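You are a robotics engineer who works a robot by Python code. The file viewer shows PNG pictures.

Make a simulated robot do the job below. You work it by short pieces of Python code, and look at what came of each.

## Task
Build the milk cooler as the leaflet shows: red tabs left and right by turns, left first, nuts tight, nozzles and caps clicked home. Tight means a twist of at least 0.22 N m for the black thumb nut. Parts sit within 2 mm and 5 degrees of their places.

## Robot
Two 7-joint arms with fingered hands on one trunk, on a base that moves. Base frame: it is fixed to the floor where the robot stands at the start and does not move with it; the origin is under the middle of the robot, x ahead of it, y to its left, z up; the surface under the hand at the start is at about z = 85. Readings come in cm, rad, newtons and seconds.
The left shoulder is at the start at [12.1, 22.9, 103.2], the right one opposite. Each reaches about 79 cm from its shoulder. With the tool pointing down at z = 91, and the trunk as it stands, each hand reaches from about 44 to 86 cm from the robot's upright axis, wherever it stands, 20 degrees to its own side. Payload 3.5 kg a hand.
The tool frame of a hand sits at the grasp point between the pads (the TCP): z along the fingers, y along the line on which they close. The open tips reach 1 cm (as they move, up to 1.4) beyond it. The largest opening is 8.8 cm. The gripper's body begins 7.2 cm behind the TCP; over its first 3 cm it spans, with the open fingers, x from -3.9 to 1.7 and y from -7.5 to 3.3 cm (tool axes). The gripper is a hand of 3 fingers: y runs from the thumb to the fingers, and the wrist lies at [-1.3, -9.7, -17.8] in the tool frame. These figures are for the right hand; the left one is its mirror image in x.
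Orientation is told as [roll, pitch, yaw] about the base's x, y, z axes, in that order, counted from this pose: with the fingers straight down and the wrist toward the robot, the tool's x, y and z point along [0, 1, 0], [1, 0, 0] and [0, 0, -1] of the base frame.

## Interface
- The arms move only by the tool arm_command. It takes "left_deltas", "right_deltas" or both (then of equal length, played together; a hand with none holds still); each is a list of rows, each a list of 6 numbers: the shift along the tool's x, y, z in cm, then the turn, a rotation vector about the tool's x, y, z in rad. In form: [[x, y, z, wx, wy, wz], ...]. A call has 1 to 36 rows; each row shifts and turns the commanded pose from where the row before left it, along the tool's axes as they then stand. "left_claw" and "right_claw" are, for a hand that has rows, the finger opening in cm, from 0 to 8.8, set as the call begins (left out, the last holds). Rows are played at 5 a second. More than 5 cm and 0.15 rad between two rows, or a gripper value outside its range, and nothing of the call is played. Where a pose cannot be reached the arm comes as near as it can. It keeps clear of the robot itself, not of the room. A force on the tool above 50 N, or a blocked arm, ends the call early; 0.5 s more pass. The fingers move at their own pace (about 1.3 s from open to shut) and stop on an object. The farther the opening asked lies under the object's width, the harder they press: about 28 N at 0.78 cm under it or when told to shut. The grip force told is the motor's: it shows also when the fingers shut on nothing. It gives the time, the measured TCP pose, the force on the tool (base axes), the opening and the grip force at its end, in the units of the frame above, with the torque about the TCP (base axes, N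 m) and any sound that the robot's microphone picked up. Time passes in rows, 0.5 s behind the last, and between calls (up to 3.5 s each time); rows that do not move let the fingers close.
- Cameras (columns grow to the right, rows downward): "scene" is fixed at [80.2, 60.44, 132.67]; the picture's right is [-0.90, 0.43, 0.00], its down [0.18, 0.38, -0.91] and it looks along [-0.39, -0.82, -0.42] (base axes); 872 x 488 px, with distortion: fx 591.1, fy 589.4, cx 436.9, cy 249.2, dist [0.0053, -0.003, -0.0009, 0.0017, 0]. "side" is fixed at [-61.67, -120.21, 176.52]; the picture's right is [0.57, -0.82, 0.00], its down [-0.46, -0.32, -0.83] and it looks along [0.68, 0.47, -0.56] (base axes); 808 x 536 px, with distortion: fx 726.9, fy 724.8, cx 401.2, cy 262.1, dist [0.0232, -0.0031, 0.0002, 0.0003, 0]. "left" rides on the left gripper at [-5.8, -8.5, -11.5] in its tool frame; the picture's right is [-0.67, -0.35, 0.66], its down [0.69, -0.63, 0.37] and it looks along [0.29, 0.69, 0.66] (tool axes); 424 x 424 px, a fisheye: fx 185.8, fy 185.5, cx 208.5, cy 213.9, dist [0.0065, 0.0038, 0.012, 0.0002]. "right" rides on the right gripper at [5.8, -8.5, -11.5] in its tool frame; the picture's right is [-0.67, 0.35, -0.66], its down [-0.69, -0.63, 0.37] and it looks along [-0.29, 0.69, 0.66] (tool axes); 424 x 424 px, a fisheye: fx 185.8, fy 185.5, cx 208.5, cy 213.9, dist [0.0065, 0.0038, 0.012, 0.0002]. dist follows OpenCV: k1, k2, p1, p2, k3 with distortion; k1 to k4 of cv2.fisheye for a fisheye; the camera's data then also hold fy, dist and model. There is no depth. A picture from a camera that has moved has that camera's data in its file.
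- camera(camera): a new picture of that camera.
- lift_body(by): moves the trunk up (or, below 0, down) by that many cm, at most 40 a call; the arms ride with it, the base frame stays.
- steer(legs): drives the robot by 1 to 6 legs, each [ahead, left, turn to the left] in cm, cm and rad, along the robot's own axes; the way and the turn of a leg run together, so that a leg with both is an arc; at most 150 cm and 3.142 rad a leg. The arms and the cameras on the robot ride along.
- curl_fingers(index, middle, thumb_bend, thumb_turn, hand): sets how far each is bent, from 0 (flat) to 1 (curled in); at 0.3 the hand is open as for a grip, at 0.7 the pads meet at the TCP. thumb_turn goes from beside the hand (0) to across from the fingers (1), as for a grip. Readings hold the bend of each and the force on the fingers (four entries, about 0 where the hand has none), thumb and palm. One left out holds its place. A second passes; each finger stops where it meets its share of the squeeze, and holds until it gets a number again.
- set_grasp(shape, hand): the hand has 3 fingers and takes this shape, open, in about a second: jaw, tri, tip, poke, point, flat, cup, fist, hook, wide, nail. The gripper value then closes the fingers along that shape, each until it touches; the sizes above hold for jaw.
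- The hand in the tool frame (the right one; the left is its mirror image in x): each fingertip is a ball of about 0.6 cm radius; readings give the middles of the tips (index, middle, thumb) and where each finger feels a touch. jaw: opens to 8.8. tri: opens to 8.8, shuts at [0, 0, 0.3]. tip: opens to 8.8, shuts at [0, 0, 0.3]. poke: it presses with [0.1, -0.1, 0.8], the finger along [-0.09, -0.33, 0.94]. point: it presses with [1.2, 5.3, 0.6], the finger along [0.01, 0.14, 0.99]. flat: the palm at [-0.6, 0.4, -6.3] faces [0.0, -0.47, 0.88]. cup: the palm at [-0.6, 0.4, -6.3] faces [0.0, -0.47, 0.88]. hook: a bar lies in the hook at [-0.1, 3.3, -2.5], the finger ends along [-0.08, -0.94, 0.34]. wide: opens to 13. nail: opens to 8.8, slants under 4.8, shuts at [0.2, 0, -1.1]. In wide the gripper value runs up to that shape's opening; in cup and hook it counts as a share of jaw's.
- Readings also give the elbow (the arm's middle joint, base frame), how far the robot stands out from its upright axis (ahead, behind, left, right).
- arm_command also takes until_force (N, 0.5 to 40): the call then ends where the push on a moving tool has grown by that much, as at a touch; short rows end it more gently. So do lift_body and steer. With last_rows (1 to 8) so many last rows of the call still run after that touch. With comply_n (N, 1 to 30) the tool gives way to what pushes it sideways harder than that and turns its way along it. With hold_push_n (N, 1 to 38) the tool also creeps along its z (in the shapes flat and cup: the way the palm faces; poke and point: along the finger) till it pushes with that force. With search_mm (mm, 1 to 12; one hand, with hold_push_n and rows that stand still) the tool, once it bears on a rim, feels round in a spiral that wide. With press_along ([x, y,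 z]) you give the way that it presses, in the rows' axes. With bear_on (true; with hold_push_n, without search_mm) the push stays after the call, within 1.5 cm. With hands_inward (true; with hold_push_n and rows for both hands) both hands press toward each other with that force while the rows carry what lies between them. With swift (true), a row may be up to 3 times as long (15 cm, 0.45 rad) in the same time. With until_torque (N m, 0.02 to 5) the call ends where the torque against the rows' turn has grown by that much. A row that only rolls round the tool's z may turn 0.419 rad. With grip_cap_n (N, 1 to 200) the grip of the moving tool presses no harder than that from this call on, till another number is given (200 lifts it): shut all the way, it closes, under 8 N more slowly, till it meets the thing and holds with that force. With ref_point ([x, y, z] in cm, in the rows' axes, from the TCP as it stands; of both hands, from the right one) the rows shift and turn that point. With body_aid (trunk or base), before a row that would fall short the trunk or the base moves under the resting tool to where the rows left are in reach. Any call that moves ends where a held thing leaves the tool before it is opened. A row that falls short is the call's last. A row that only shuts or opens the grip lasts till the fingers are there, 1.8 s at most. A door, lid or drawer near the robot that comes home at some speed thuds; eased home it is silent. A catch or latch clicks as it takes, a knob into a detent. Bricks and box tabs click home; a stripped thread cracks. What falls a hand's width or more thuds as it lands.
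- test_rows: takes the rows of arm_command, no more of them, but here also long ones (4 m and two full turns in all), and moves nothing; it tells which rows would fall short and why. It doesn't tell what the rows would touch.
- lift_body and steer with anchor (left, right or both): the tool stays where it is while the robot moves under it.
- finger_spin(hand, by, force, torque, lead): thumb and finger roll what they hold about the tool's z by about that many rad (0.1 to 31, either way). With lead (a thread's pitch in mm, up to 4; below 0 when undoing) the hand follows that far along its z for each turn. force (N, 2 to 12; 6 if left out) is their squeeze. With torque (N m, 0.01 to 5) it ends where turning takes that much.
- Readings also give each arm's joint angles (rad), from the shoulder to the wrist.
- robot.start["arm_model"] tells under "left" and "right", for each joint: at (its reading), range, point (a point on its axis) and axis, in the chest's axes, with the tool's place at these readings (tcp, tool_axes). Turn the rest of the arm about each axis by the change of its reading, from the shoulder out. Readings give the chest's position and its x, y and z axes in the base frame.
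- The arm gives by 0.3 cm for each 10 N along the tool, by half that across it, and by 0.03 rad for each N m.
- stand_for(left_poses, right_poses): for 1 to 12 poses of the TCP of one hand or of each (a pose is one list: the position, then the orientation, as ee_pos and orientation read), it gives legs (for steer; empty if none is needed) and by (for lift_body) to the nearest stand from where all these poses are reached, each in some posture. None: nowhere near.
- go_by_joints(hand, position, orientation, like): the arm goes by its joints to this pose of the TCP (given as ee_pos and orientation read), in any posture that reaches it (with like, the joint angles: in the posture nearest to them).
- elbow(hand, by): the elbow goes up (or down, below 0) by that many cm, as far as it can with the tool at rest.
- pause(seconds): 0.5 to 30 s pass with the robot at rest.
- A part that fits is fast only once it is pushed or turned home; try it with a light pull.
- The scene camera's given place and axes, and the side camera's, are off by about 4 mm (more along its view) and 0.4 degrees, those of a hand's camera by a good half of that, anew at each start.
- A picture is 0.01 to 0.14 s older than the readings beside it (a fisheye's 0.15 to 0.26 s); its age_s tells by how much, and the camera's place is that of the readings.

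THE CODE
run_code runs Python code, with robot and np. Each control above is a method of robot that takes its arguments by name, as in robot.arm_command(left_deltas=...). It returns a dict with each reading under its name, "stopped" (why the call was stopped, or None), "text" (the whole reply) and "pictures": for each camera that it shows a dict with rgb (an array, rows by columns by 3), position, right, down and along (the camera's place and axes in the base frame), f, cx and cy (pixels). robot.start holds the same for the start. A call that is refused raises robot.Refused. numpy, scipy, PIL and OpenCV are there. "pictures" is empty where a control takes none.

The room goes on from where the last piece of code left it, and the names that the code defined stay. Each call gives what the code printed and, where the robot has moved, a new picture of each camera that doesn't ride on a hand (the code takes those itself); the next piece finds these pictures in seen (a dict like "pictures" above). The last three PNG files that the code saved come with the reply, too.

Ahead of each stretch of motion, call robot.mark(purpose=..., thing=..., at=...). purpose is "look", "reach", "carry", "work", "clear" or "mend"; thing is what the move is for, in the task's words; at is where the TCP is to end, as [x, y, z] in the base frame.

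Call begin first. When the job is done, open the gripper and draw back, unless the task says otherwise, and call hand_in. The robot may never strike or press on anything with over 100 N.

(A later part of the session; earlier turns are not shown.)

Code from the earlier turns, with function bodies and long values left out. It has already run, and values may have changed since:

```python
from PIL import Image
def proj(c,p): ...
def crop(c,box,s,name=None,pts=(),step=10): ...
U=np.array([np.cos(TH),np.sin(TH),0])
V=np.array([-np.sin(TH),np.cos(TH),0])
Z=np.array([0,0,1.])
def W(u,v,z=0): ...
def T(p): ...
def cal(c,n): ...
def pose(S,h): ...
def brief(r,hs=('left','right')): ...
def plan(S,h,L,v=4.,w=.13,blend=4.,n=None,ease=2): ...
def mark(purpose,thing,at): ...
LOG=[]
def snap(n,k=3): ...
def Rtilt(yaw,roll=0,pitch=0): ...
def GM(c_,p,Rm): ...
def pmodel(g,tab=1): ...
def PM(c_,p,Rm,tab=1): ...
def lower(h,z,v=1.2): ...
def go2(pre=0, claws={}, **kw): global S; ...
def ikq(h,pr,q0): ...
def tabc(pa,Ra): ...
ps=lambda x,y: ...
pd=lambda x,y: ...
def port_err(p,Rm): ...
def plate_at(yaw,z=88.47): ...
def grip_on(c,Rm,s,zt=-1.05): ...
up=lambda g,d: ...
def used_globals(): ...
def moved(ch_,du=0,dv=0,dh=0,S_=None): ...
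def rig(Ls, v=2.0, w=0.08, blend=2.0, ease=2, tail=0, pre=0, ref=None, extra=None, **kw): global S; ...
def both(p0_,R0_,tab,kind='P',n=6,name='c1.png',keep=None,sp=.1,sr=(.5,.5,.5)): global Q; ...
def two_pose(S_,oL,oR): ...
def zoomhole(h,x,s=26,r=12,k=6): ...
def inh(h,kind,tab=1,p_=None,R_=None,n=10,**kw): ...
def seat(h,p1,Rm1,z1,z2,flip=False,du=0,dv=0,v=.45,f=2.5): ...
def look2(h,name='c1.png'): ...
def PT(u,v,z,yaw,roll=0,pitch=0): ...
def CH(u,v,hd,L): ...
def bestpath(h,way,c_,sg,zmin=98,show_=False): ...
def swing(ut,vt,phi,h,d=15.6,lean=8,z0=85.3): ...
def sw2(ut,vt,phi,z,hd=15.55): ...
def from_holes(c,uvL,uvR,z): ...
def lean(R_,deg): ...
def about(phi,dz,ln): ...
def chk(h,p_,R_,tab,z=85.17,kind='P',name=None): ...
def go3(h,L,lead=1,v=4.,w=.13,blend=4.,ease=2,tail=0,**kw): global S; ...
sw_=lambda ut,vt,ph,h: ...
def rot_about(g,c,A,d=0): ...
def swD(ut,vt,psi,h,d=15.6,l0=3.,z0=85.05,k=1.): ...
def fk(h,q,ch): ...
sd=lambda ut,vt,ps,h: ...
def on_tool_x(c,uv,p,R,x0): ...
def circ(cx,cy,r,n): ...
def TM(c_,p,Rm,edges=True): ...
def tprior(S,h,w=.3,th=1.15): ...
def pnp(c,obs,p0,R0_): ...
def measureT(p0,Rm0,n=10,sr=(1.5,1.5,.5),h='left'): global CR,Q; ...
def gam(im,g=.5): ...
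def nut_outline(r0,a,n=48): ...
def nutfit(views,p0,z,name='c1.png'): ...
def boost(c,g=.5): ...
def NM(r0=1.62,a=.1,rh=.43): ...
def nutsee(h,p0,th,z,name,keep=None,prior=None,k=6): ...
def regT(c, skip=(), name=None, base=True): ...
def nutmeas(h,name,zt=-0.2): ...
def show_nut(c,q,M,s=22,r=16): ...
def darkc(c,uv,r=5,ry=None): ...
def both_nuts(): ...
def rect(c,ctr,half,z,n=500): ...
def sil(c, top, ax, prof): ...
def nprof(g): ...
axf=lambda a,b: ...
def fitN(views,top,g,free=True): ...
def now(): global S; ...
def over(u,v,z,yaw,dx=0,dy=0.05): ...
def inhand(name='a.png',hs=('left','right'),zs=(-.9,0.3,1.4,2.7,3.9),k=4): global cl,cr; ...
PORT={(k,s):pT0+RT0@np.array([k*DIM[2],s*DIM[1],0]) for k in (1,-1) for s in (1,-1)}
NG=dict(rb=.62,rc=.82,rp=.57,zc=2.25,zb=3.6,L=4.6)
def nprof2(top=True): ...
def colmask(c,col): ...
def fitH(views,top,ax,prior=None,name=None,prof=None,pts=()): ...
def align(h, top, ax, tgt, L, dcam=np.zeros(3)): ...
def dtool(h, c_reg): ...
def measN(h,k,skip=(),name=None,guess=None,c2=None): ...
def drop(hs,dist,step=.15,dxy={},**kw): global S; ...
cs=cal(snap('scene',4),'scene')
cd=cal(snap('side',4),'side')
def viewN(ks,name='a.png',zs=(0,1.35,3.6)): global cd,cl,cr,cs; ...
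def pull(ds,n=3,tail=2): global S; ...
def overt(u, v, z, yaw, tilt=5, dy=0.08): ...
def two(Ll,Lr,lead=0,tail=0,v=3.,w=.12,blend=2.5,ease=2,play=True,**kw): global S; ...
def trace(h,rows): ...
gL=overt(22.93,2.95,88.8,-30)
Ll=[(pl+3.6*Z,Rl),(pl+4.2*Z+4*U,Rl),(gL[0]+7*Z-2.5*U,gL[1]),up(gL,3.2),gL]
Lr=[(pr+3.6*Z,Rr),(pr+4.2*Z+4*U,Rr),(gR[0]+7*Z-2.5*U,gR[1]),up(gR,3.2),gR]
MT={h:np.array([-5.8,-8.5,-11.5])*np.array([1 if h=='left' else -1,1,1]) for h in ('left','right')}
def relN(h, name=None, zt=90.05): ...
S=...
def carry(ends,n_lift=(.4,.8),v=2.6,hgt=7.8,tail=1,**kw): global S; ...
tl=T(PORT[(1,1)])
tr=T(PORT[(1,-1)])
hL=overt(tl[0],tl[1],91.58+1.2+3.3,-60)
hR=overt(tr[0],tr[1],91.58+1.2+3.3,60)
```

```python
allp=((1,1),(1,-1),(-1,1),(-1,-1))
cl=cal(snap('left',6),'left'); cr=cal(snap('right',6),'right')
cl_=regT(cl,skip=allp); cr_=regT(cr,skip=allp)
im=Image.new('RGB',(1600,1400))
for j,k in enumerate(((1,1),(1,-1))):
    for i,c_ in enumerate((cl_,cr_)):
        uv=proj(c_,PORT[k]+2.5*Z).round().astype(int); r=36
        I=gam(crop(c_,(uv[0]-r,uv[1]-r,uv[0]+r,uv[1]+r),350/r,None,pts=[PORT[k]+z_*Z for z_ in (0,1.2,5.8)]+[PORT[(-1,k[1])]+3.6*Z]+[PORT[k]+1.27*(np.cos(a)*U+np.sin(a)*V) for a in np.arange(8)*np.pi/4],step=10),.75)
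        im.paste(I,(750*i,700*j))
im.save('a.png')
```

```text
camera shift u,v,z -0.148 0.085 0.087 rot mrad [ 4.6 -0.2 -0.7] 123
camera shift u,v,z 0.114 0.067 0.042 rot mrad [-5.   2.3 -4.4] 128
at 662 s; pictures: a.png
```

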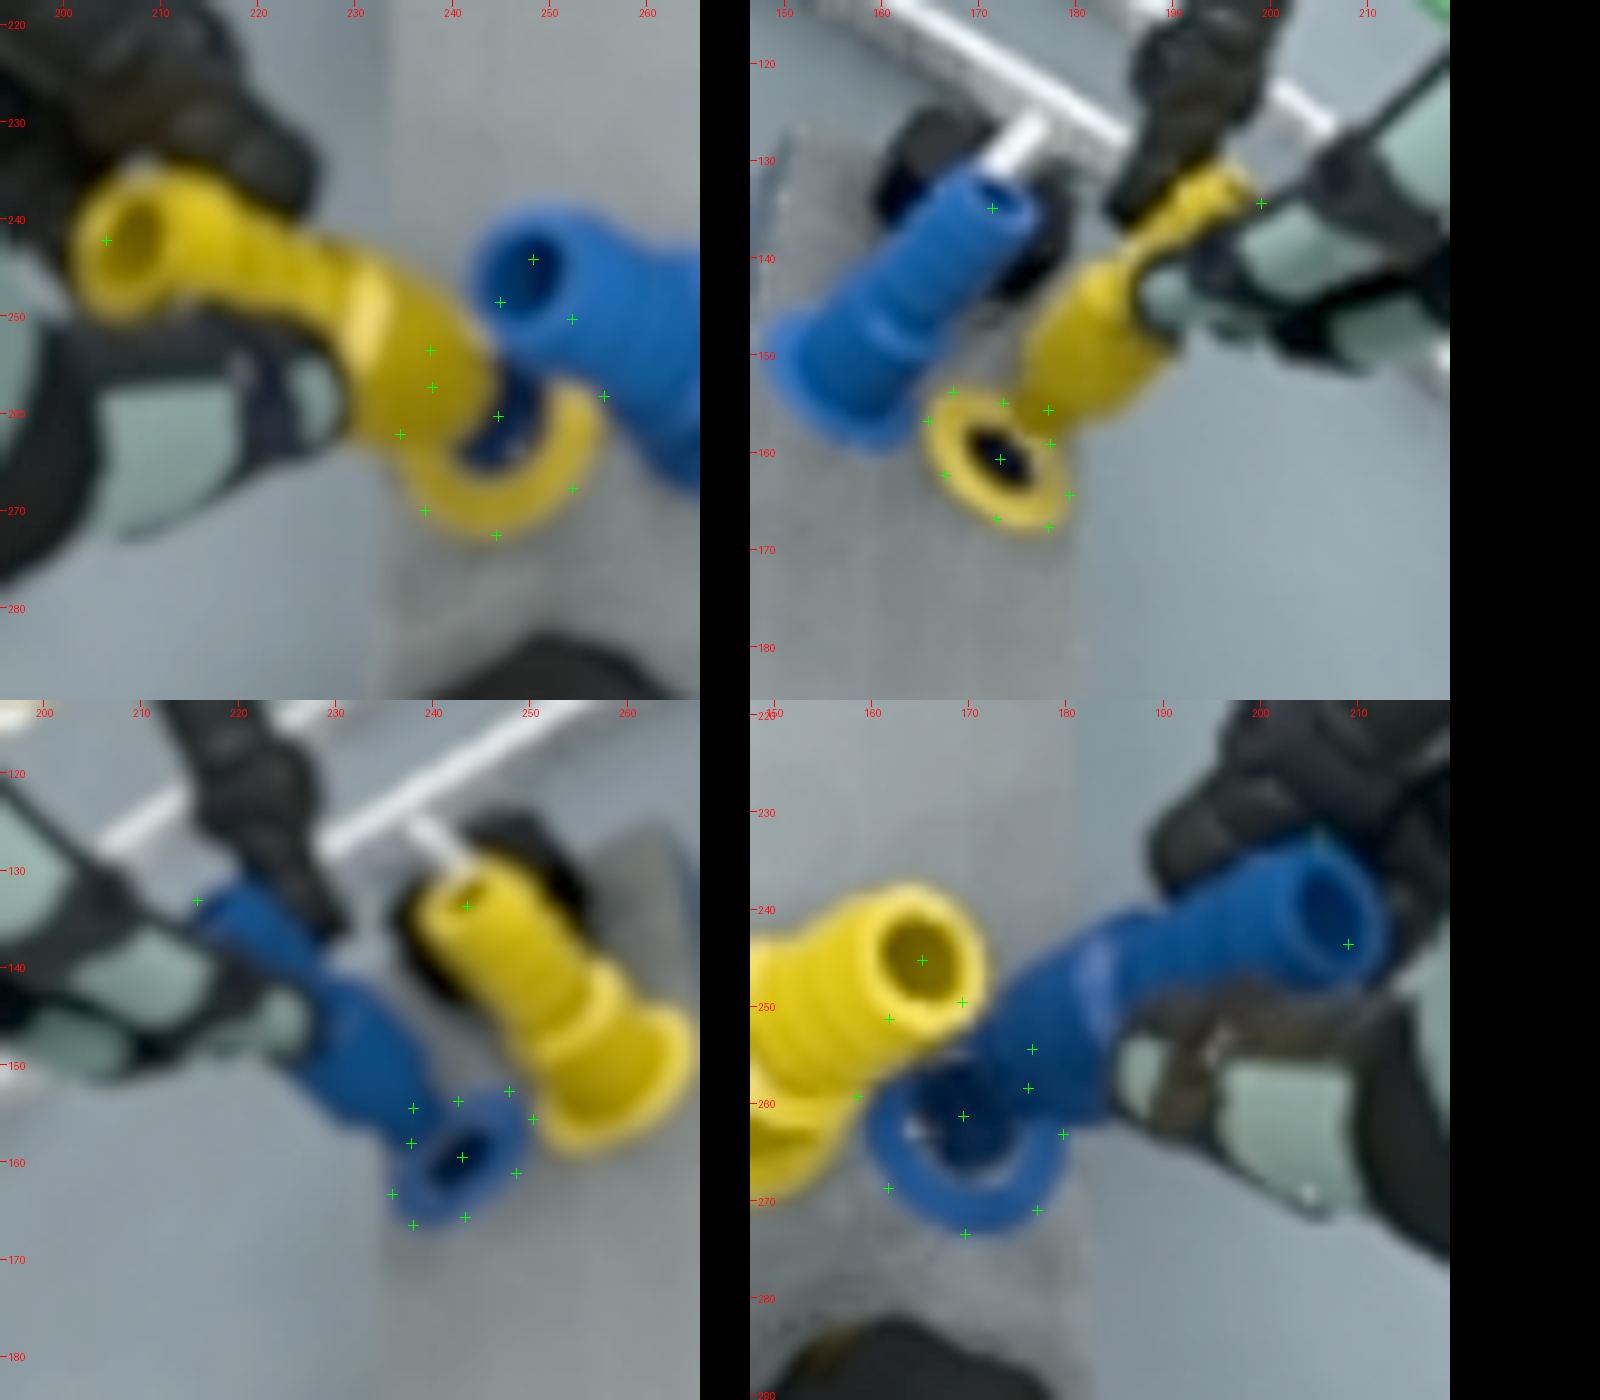

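```python
def rep(h,k,t_,a_): print(h,'top',(T(t_)-T(PORT[k])).round(2),'bottom',(T(t_-NG['L']*a_)-T(PORT[k])).round(2),'tilt deg u,v',np.degrees([a_@U,a_@V]).round(1))
k=(1,1); tL,aL=fitH([cl_,cr_,cs],PORT[k]+5.7*Z+.1*U-.15*V,Z,name='a.png',pts=[(cl_,0,darkc(cl_,(207,242.5),5),.3)]); rep('left',k,tL,aL)
k=(1,-1); tR,aR=fitH([cr_,cl_],PORT[k]+5.7*Z+.2*V,Z,name='b.png',pts=[(cr_,0,darkc(cr_,(207.5,240.5),5),.3)]); rep('right',k,tR,aR)
for h,c_,t_,a_ in (('left',cl_,tL,aL),('right',cr_,tR,aR)):
    p,R=pose(S,h); p=p+dtool(h,c_); s_=(t_[2]-(p+.3*R[:,2])[2]); print(h,'pinch in tool',(R.T@(t_-s_*a_-p)).round(2))
```

```text
left top [-0.22 -0.04  5.72] bottom [-0.08  0.02  1.12] tilt deg u,v [-1.7 -0.8]
right top [-0.18  0.31  5.77] bottom [-0.01  0.27  1.17] tilt deg u,v [-2.1  0.4]
left pinch in tool [-0.04  0.12  0.31]
right pinch in tool [0.18 0.18 0.32]
at 662 s; pictures: b.png
```

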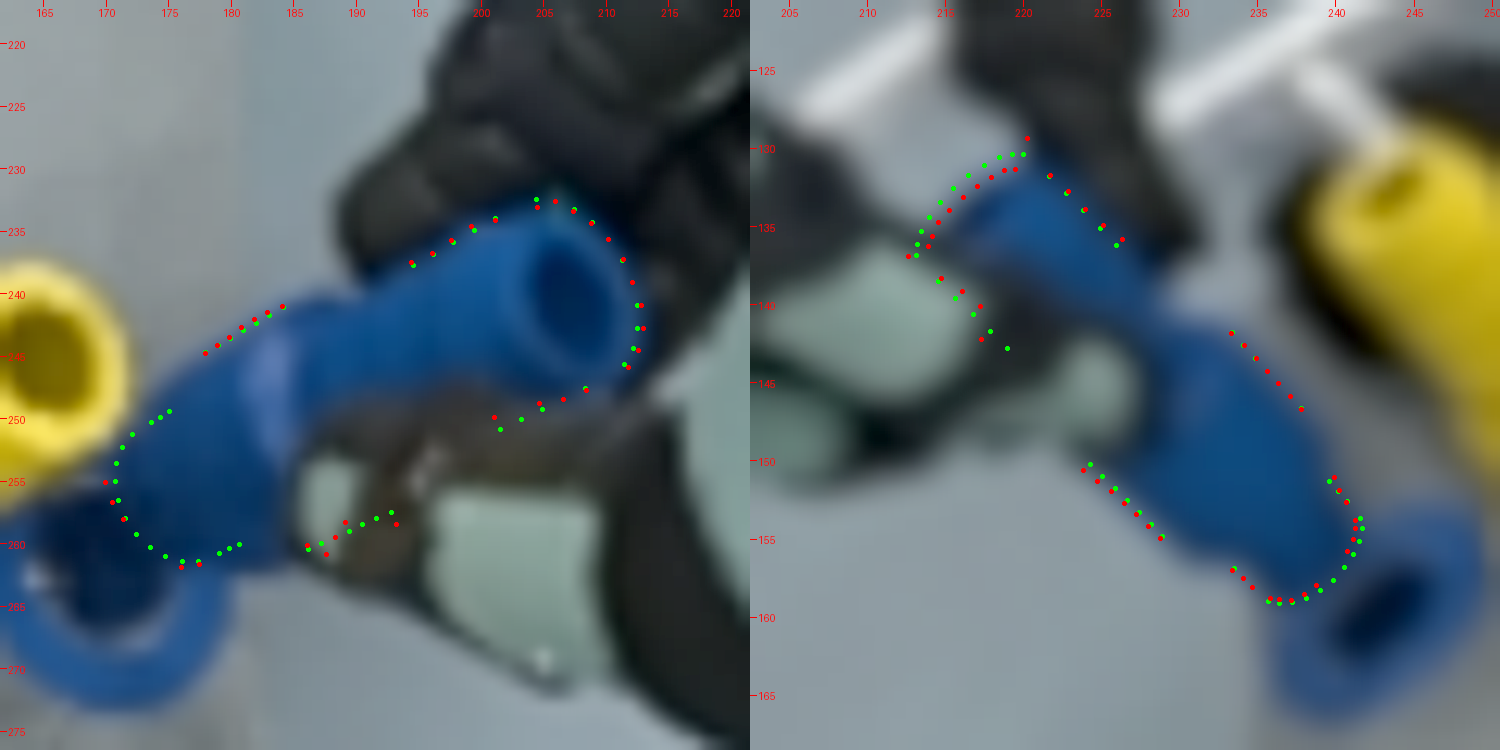

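```python
gl_=align('left',tL,aL,PORT[(1,1)]+.6*Z,4.6,dtool('left',cl_)); gr_=align('right',tR,aR,PORT[(1,-1)]+.6*Z,4.6,dtool('right',cr_))
def insert(goals,dist,step=.16,n0=2,**kw):
    global S
    rows={}
    for h,g in goals.items():
        rows[h+'_deltas']=plan(S,h,[g],1,1,1,n0,0)+[list(g[1].T@(-Z*step))+[0,0,0]]*int(round(dist/step))
    S=robot.arm_command(**rows,**kw); LOG.append(S); brief(S,list(goals))
mark('work','yellow nozzle and blue nozzle',gl_[0]-1.*Z)
insert({'left':gl_,'right':gr_},1.15,until_force=4)
viewN([(1,1),(1,-1)])
```

```text
t 664.4 stopped stopped in row 9 (left hand): the force on the tool changed by as much as was asked; the commanded pose now lies on the row's line, as far along as the tool got
left T [ 1.28  7.05 95.07] rp [-0.028 -0.085] yaw -59.8 F [-0.1, 0.2, 1.7] M [0.0, 0.03, -0.02] gap 0.66 gf 9.8 ff [4.8, 4.2, 0.0, 0.0, 8.3, 0.1]
    q [1.515, 0.845, -1.093, 1.929, 1.52, -1.206, 0.909] elb [ -7.  46. 109.] tips [[-0.76, 0.75, 0.28], [0.73, 0.84, 0.33], [0.04, -0.96, 0.2]]
right T [ 1.36 -7.66 95.03] rp [ 0.034 -0.079] yaw 59.77 F [-0.2, 0.1, 0.0] M [-0.01, 0.04, -0.03] gap 0.62 gf 10.4 ff [5.9, 5.6, 0.0, 0.1, 8.1, 0.0]
    q [1.058, 1.002, -0.51, 1.787, 2.053, -1.524, 0.105] elb [-25. -33. 102.] tips [[0.67, 0.81, 0.3], [-0.8, 0.6, 0.24], [0.04, -0.97, 0.19]]
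{'left_touch': [[-0.53, 0.55, 0.32], [0.46, 0.49, 0.38], [-0.01, -0.56, 0.1]], 'right_touch': [[0.5, 0.67, 0.34], [-0.49, 0.43, 0.3], [0.12, -0.64, 0.13]], "left joints allow a turn about the tool's z of": [1.92, -2.094], "right joints allow a turn about the tool's z of": [2.094, -1.047], 'stopped in row 9 (left hand)': "the force on the tool changed by as much as was asked; the commanded pose now lies on the row's line, as far along as the tool got"}
at 664 s; pictures: scene, side, a.png
```

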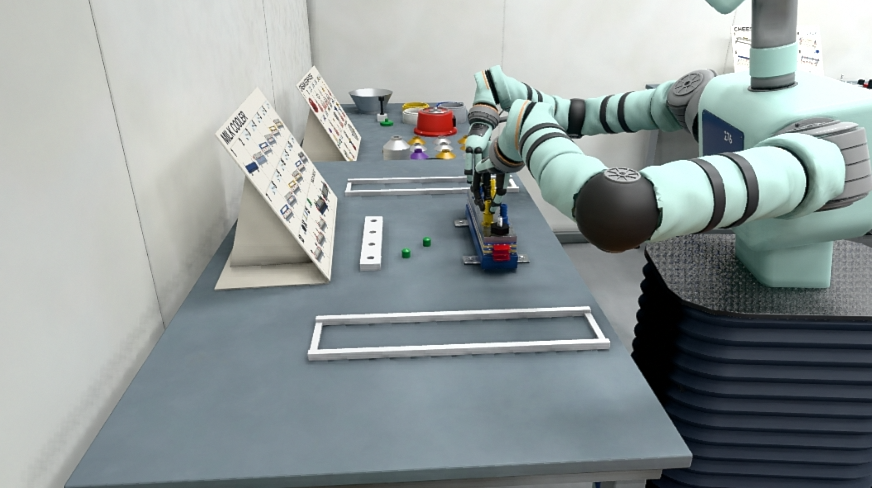

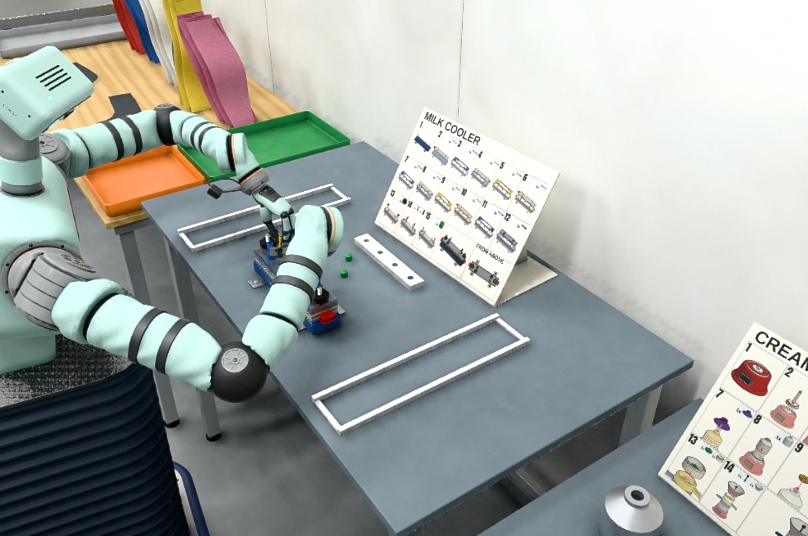

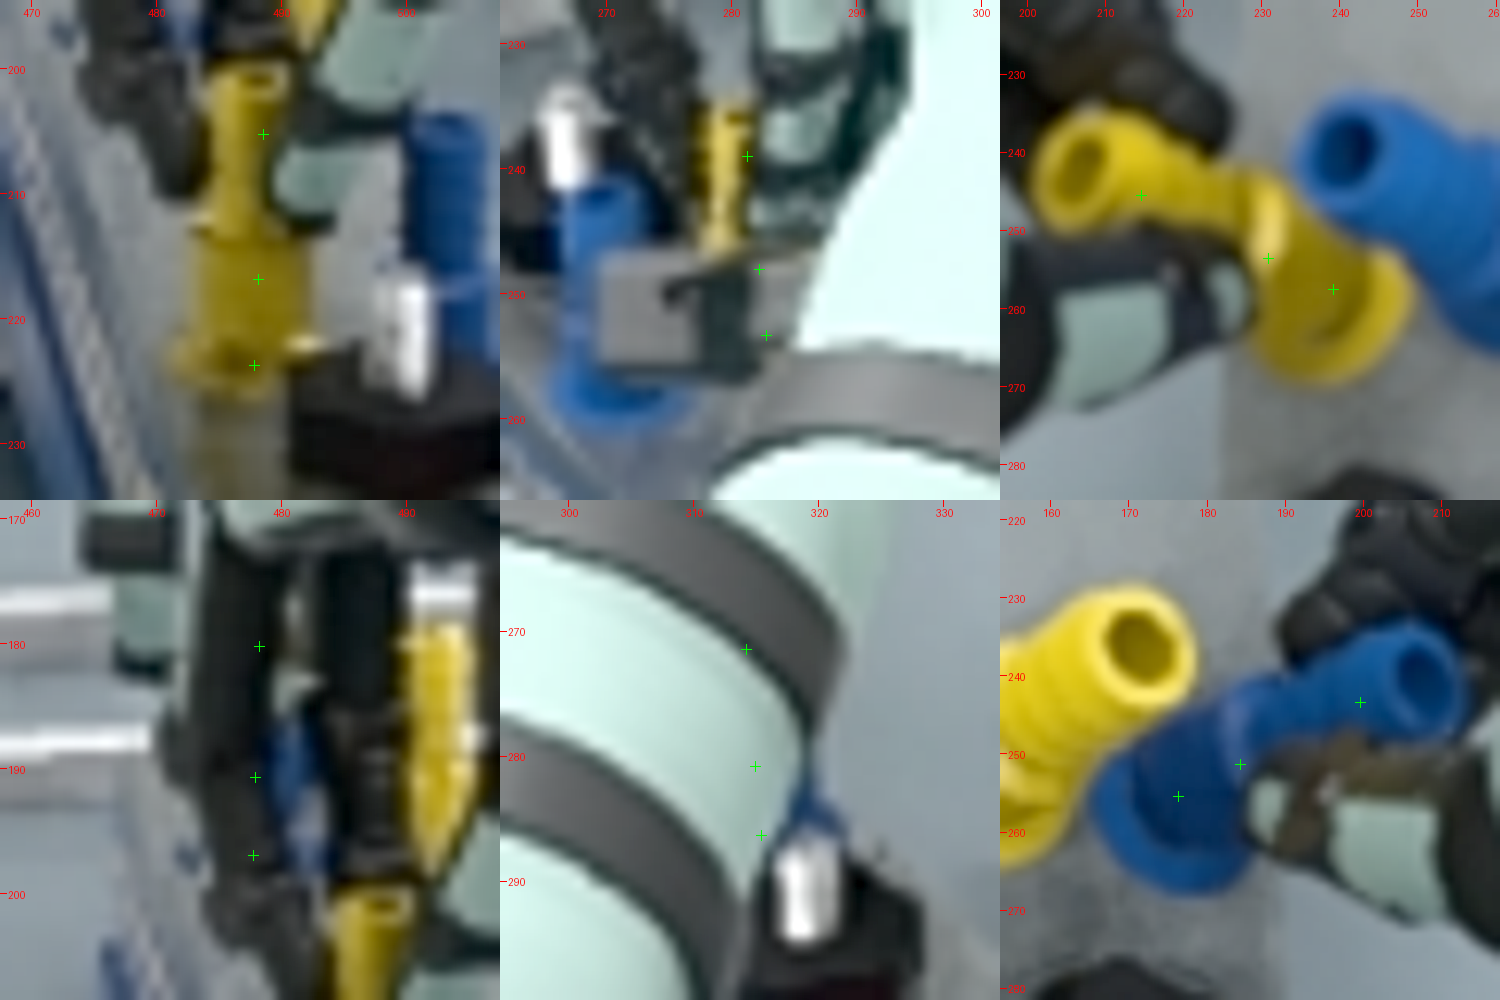

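```python
mark('work','yellow nozzle',np.array(S['left_ee_pos'])-1.0*Z)
drop(['left'],1.4,step=.175,until_force=16,grip_cap_n=14)
if S.get('heard')=='snap':
    mark('work','blue nozzle',np.array(S['right_ee_pos'])-1.0*Z)
    drop(['right'],1.4,step=.175,until_force=16,grip_cap_n=14)
viewN([(1,1),(1,-1)])
```

```text
t 666.1 stopped None
left T [ 1.38  6.98 94.28] rp [-0.026 -0.089] yaw -59.69 F [0.8, 1.0, 11.7] M [-0.03, -0.02, 0.0] gap 0.66 gf 13.8 ff [7.9, 8.5, 0.0, 0.1, 14.0, 0.1]
    q [1.496, 0.836, -1.098, 1.927, 1.492, -1.194, 0.908] elb [ -7.  46. 109.] tips [[-0.72, 0.71, 0.27], [0.77, 0.74, 0.28], [0.04, -0.86, 0.27]]
{'left_touch': [[-0.48, 0.48, 0.29], [0.49, 0.5, 0.49], [-0.01, -0.66, 0.2]], 'right_touch': [[0.44, 0.58, 0.3], [-0.48, 0.35, 0.36], [0.1, -0.59, 0.28]], "left joints allow a turn about the tool's z of": [1.92, -2.094], 'heard': 'snap'}
t 668.2 stopped None
right T [ 1.47 -7.63 94.16] rp [ 0.035 -0.083] yaw 59.83 F [-1.8, -2.0, 11.2] M [-0.05, 0.0, 0.0] gap 0.7 gf 13.6 ff [8.0, 8.0, 0.0, 0.1, 13.8, 0.0]
    q [1.038, 0.99, -0.513, 1.778, 2.035, -1.511, 0.082] elb [-26. -32. 102.] tips [[0.71, 0.97, 0.28], [-0.8, 0.6, 0.24], [0.04, -0.81, 0.18]]
{'left_touch': [[-0.48, 0.49, 0.29], [0.53, 0.54, 0.53], [0.04, -0.65, 0.2]], 'right_touch': [[0.49, 0.65, 0.2], [-0.55, 0.39, 0.43], [-0.01, -0.47, 0.26]], "right joints allow a turn about the tool's z of": [2.094, -1.222], 'heard': 'snap'}
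at 668 s; pictures: scene, side, a.png
```

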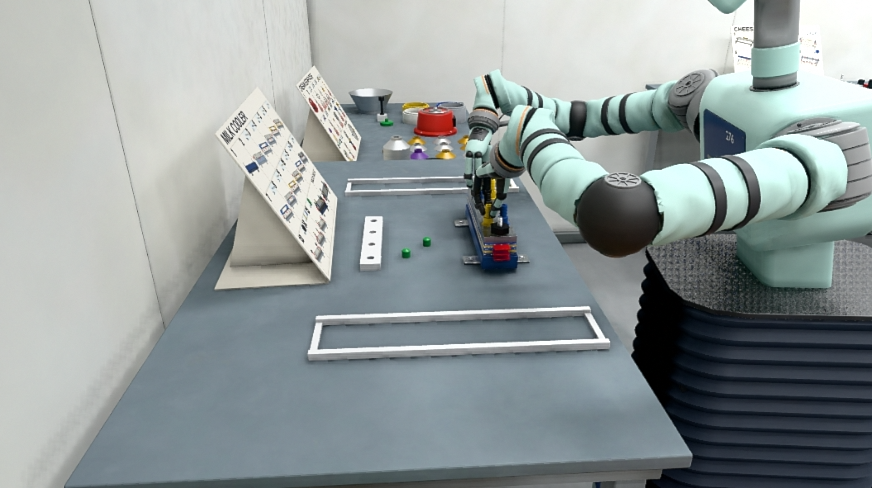

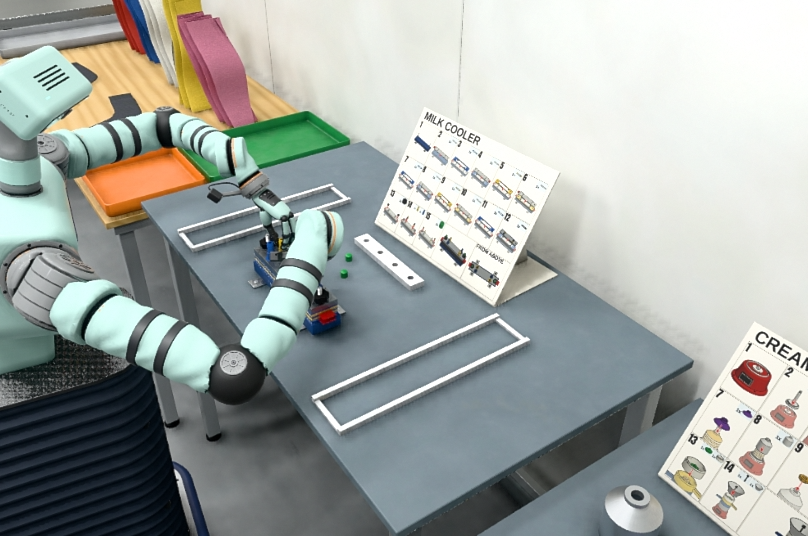

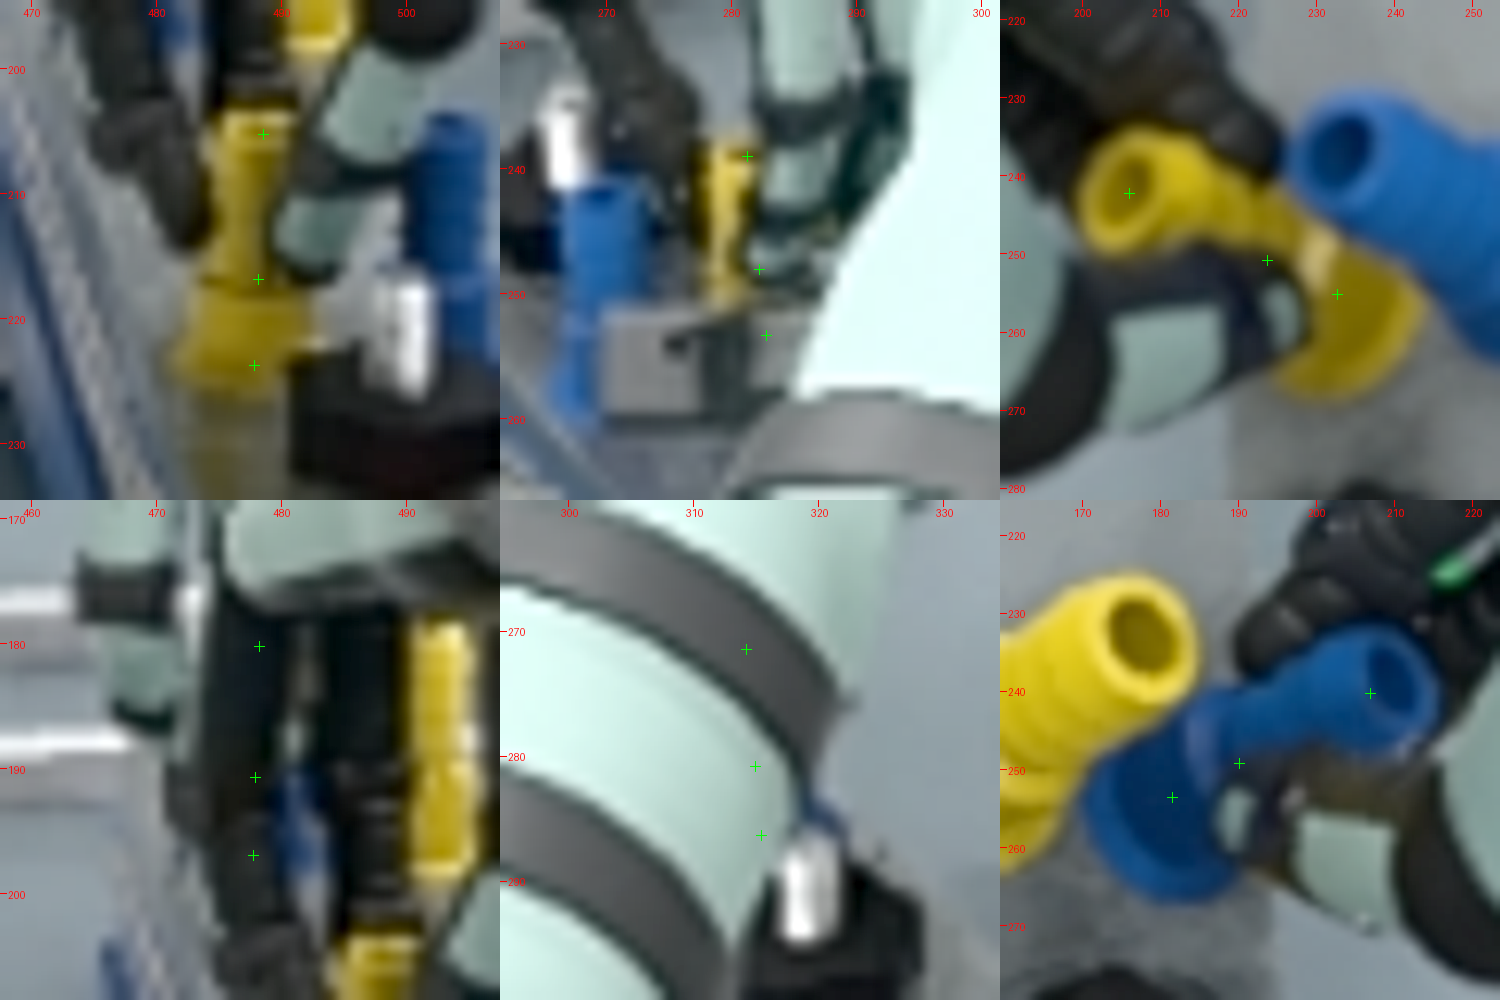

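```python
mark('work','yellow nozzle and blue nozzle',np.array(S['left_ee_pos'])+.25*Z)
pull({'left':.76,'right':.76},n=4)
viewN([(1,1),(1,-1)],name='b.png')
CP=[W(16.37,6.06,85.0),W(12.29,1.18,85.0)]
im=Image.new('RGB',(1600,800))
for j,P in enumerate(CP):
    for i,c_ in enumerate((cs,cd,cl,cr)):
        uv=proj(c_,P+.7*Z).round().astype(int); r=12
        im.paste(gam(crop(c_,(uv[0]-r,uv[1]-r,uv[0]+r,uv[1]+r),200/r,None,pts=[P,P+1.5*Z],step=5),.8),(400*i,400*j))
im.save('a.png')
```

```text
t 669.7 stopped None
left T [ 1.37  6.98 94.44] rp [-0.029 -0.085] yaw -59.69 F [-1.3, -0.5, -1.7] M [0.02, -0.01, -0.04] gap 0.58 gf 13.6 ff [7.7, 5.8, 0.1, 0.1, 11.5, 0.1]
    q [1.503, 0.841, -1.098, 1.929, 1.503, -1.199, 0.909] elb [ -7.  46. 109.] tips [[-0.72, 0.71, 0.27], [0.77, 0.74, 0.28], [-0.05, -1.06, 0.18]]
right T [ 1.44 -7.61 94.26] rp [ 0.039 -0.078] yaw 59.89 F [-0.8, -1.0, -2.4] M [-0.03, -0.04, 0.0] gap 0.53 gf 13.8 ff [7.0, 5.2, 0.0, 0.0, 11.1, 0.0]
    q [1.045, 0.997, -0.515, 1.787, 2.042, -1.515, 0.096] elb [-26. -32. 102.] tips [[0.82, 0.81, 0.34], [-0.77, 0.56, 0.43], [0.01, -0.94, 0.2]]
{'left_mean force': [-1.11, 0.83, -0.95], 'left_touch': [[-0.55, 0.48, 0.26], [0.6, 0.51, 0.3], [0.02, -0.57, 0.19]], 'right_mean force': [-0.85, -0.52, -3.12], 'right_touch': [[0.62, 0.65, 0.31], [-0.48, 0.38, 0.37], [0.1, -0.5, 0.2]], "left joints allow a turn about the tool's z of": [1.92, -2.094], "right joints allow a turn about the tool's z of": [2.094, -1.047]}
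at 670 s; pictures: scene, side, b.png, a.png
```

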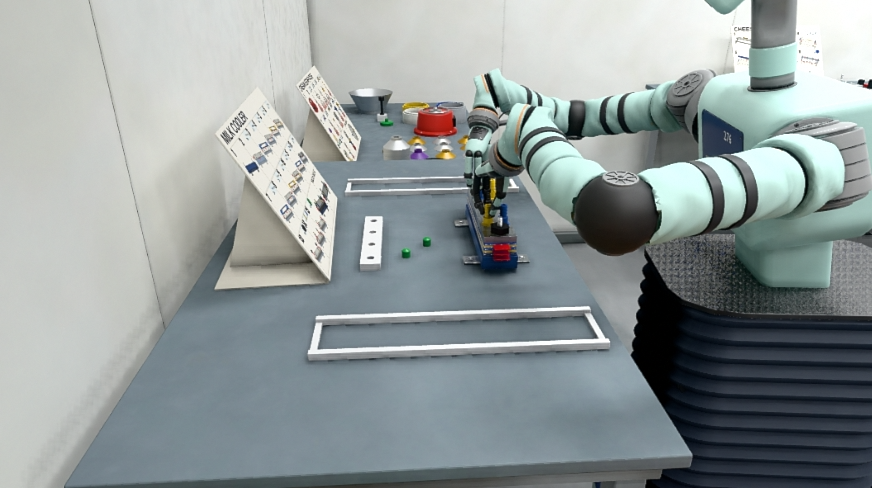

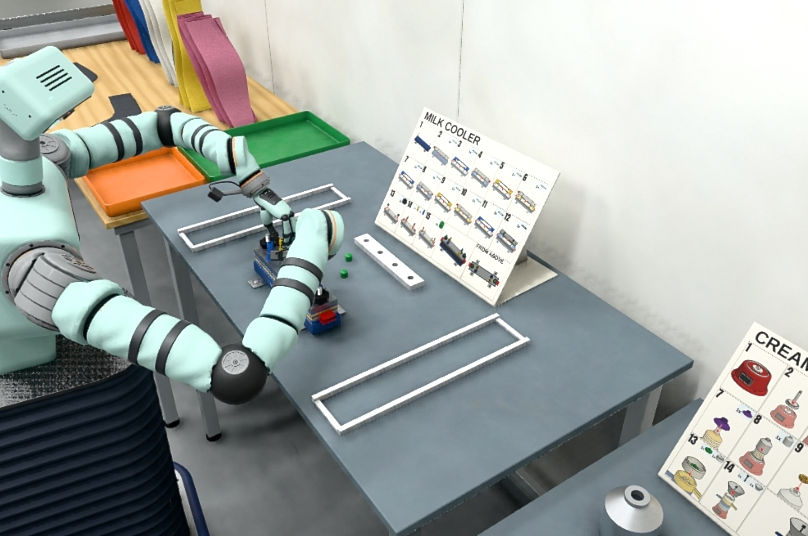

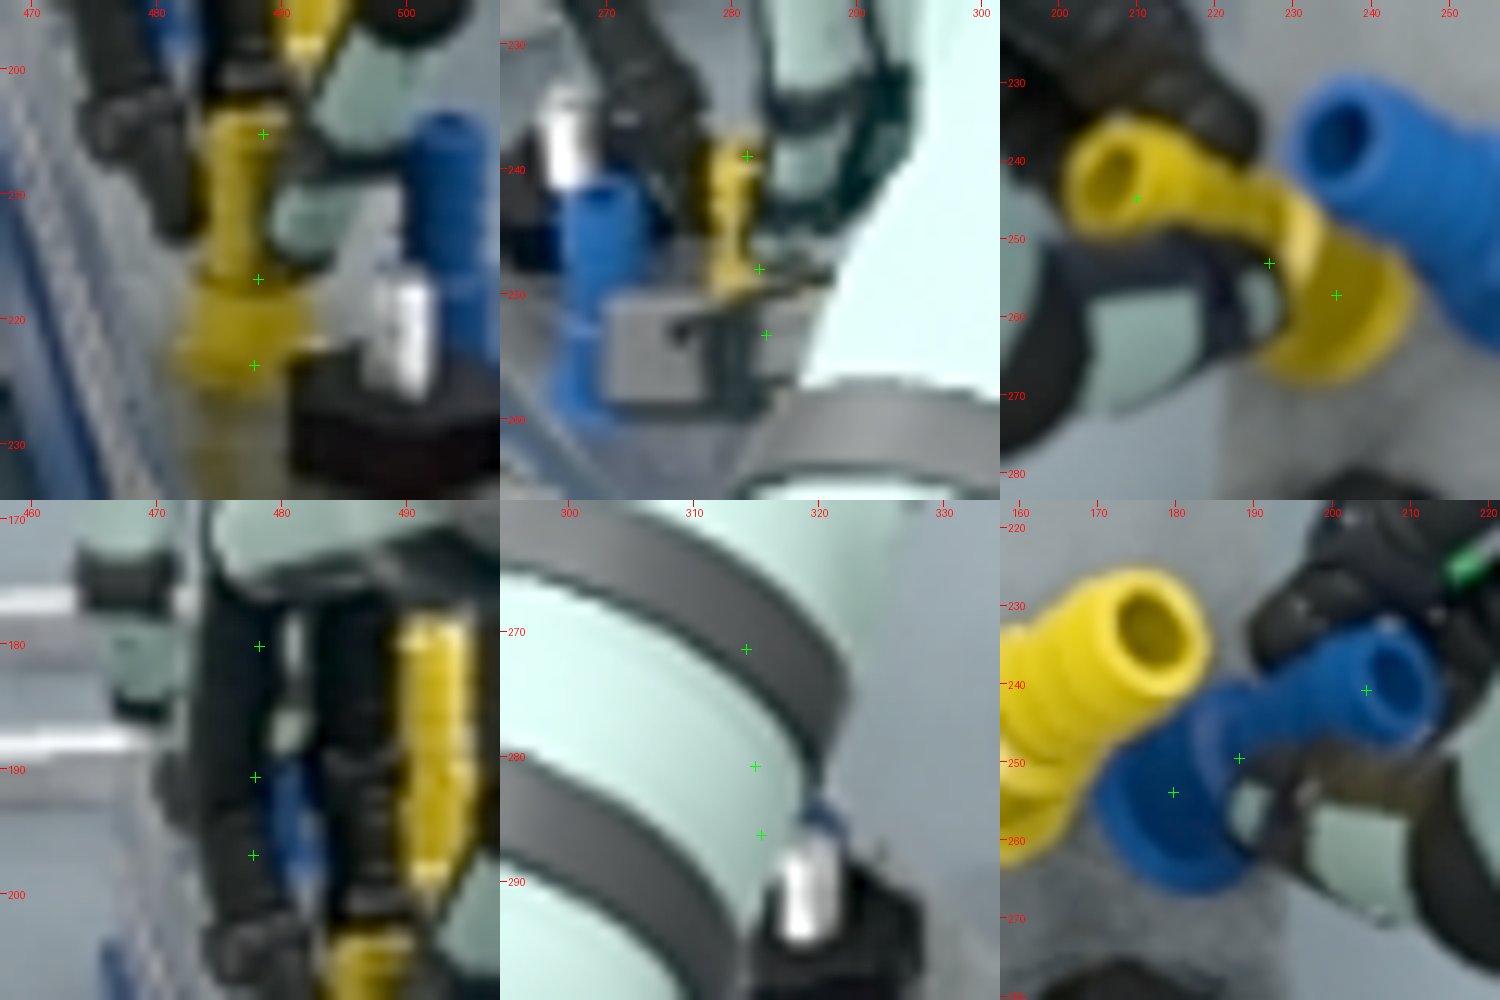

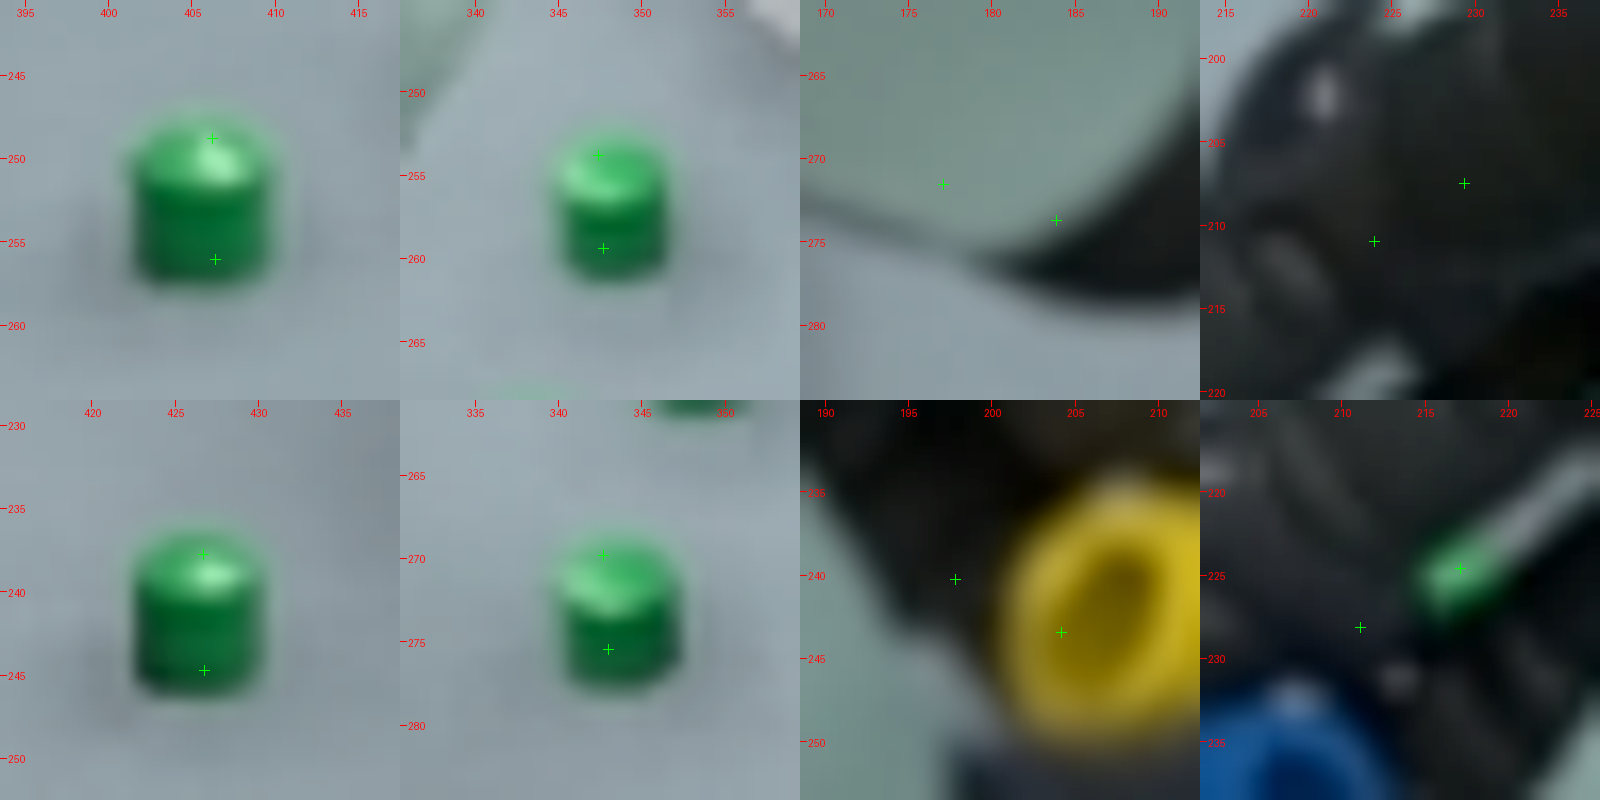

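```python
pl,Rl=pose(S,'left'); pr,Rr=pose(S,'right')
gC2=overt(12.35,1.1,85.85,30,tilt=3); wL=PT(11.5,15,97.5,-35)
Ll=[(pl+3.4*Z,Rl),(pl+4.0*Z+3*U+1.5*V,Rl),wL]
Lr=[(pr+3.4*Z,Rr),(pr+4.0*Z+4*U+1.5*V,Rtilt(50,0,0)),(gC2[0]+8.5*Z-1*U-1*V,gC2[1]),up(gC2,3.2),gC2]
rl,rr=two(Ll,Lr,lead=2,tail=2,v=2.3,blend=2,ease=3,play=False)
print(np.c_[trace('left',rl),trace('right',rr)])
mark('reach','green cap',gC2[0])
two(Ll,Lr,lead=2,tail=2,v=2.3,blend=2,ease=3,left_claw=2.9,right_claw=2.9)
CG=dict(r=.75,h=1.15,H=1.55)
def silcap(c,base,ax):
    # cylinder sides and near bottom rim, plus the far rim of the shoulder
    return sil(c,base+CG['h']*ax,ax,[(CG['r'],0,CG['h'],0,1,6)])
def capview(h,name,base):
    c0=snap(h,5); c=cal(c0,h); p,R=pose(S,h); pt=np.array(c0['position'])-R@MT[h]
    uv=proj(c,pt).round().astype(int)
    ring=[base+z_*Z+.75*(np.cos(a)*U+np.sin(a)*V) for a in np.arange(12)*np.pi/6 for z_ in (0,1.15)]
    gam(crop(c,(uv[0]-30,uv[1]-30,uv[0]+30,uv[1]+30),13,None,pts=ring+[base+1.55*Z],step=5),.7).save(name); return c,pt,R
c_,pt,R=capview('right','a.png',W(12.35,1.1,85)); print(T(pt))
```

```text
NOT MOVED every row is in reach
left fingertips at the last pose, as now bent (base frame): [[41.9, -23.6, 97.2], [43.1, -22.7, 97.2], [41.5, -21.8, 97.3]]
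right fingertips at the last pose, as now bent (base frame): [[38.5, -35.1, 86.0], [38.6, -36.7, 85.9], [37.0, -36.1, 86.0]]
[[ 1.4  7.  94.4  1.4 -7.6 94.3]
 [ 1.4  7.  94.4  1.4 -7.6 94.3]
 [ 1.4  7.  94.8  1.4 -7.6 94.8]
 [ 1.4  7.  95.5  1.4 -7.6 96. ]
 [ 1.4  7.  96.6  2.  -7.4 97.5]
 [ 2.1  7.4 97.8  3.9 -6.7 98. ]
 [ 3.4  8.  98.2  5.8 -5.6 97.9]
 [ 4.6  8.8 98.3  7.3 -4.1 97.1]
 [ 5.6  9.6 98.3  8.7 -2.6 96.2]
 [ 6.7 10.6 98.1 10.2 -1.1 95.3]
 [ 7.7 11.6 98.  11.3  0.1 93.9]
 [ 8.8 12.5 97.9 11.8  0.6 91.7]
 [ 9.9 13.5 97.7 12.2  0.9 89.5]
 [10.7 14.3 97.6 12.3  1.  87.8]
 [11.2 14.8 97.5 12.3  1.1 86.7]
 [11.5 15.  97.5 12.3  1.1 86.1]
 [11.5 15.  97.5 12.3  1.1 86.1]
 [11.5 15.  97.5 12.3  1.1 86.1]]
rows 18
t 674.8 stopped None
left T [11.63 15.03 97.38] rp [-0.005  0.001] yaw -34.94 F [0.2, -0.1, 0.1] M [0.03, -0.01, 0.0] gap 2.81 gf 0.0 ff [0.0, 0.0, 0.0, 0.1, 0.0, 0.0]
    q [1.613, 0.946, -1.136, 1.702, 1.614, -1.358, 1.091] elb [ -8.  48. 113.] tips [[-0.69, 1.99, 0.31], [0.67, 2.0, 0.28], [0.01, -2.09, 0.23]]
right T [12.54  1.23 86.28] rp [-0.002 -0.05 ] yaw 30.15 F [-0.1, 1.2, 0.3] M [-0.02, 0.03, 0.02] gap 3.02 gf 0.0 ff [0.0, 0.0, 0.0, 0.1, 0.0, 0.0]
    q [1.223, 0.646, -0.829, 1.487, 1.325, -1.283, 0.648] elb [-18. -23. 100.] tips [[0.75, 1.97, 0.29], [-0.64, 2.01, 0.36], [0.08, -2.11, 0.21]]
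{'left_mean force': [0.14, 0.1, -0.09], 'right_mean force': [-0.04, 0.16, -0.24], "left joints allow a turn about the tool's z of": [1.92, -1.92], "right joints allow a turn about the tool's z of": [1.745, -1.396]}
[12.365  1.39  86.321]
at 675 s; pictures: scene, side, a.png
```

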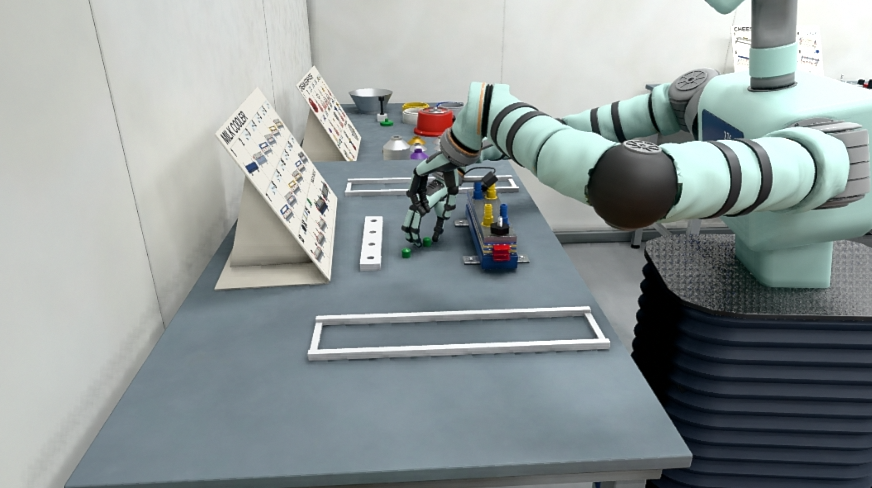

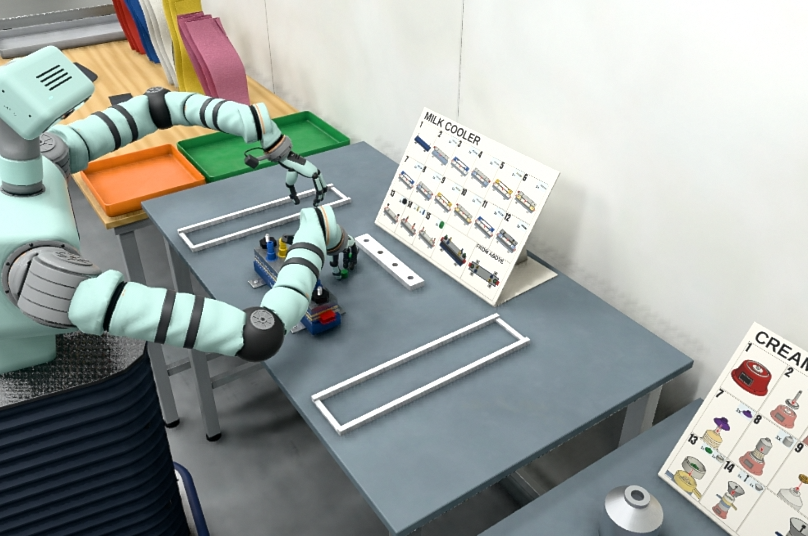

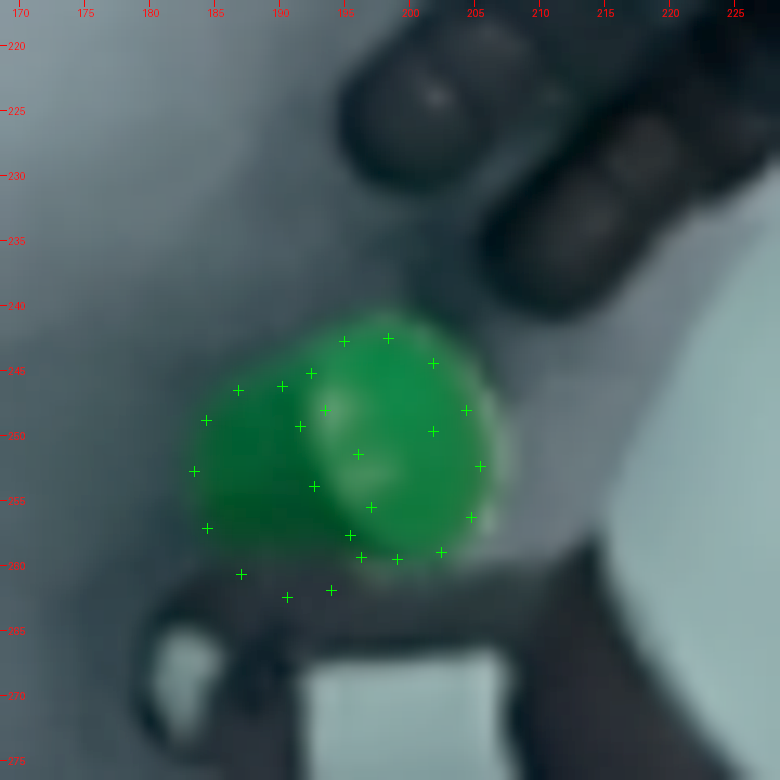

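```python
mark('reach','green cap',W(12.35,1.15,86.1))
S=robot.arm_command(right_deltas=[[-.12,-.13,.2,0,0,0]]+[[0.]*6]*4,right_claw=0.5,grip_cap_n=10); LOG.append(S); brief(S,['right'])
c_,pt,R=capview('right','a.png',W(12.37,1.16,85)); print(T(pt))
```

```text
t 676.2 stopped None
right T [12.42  1.04 86.14] rp [-0.002 -0.05 ] yaw 30.15 F [-0.9, 0.2, 0.4] M [-0.01, 0.0, 0.03] gap 1.27 gf 10.0 ff [3.5, 3.9, 0.0, 0.0, 7.2, 0.0]
    q [1.216, 0.649, -0.829, 1.491, 1.321, -1.278, 0.642] elb [-18. -24. 100.] tips [[0.66, 1.17, 0.29], [-0.78, 1.06, 0.28], [0.04, -1.02, 0.07]]
{'left_mean force': [-0.12, 0.03, -0.06], 'right_mean force': [0.09, -0.25, 0.41], 'right_touch': [[0.44, 0.83, 0.2], [-0.47, 0.76, 0.19], [-0.01, -0.57, 0.08]], "right joints allow a turn about the tool's z of": [1.745, -1.222]}
[12.178  1.125 86.081]
at 676 s; pictures: scene, side, a.png
```

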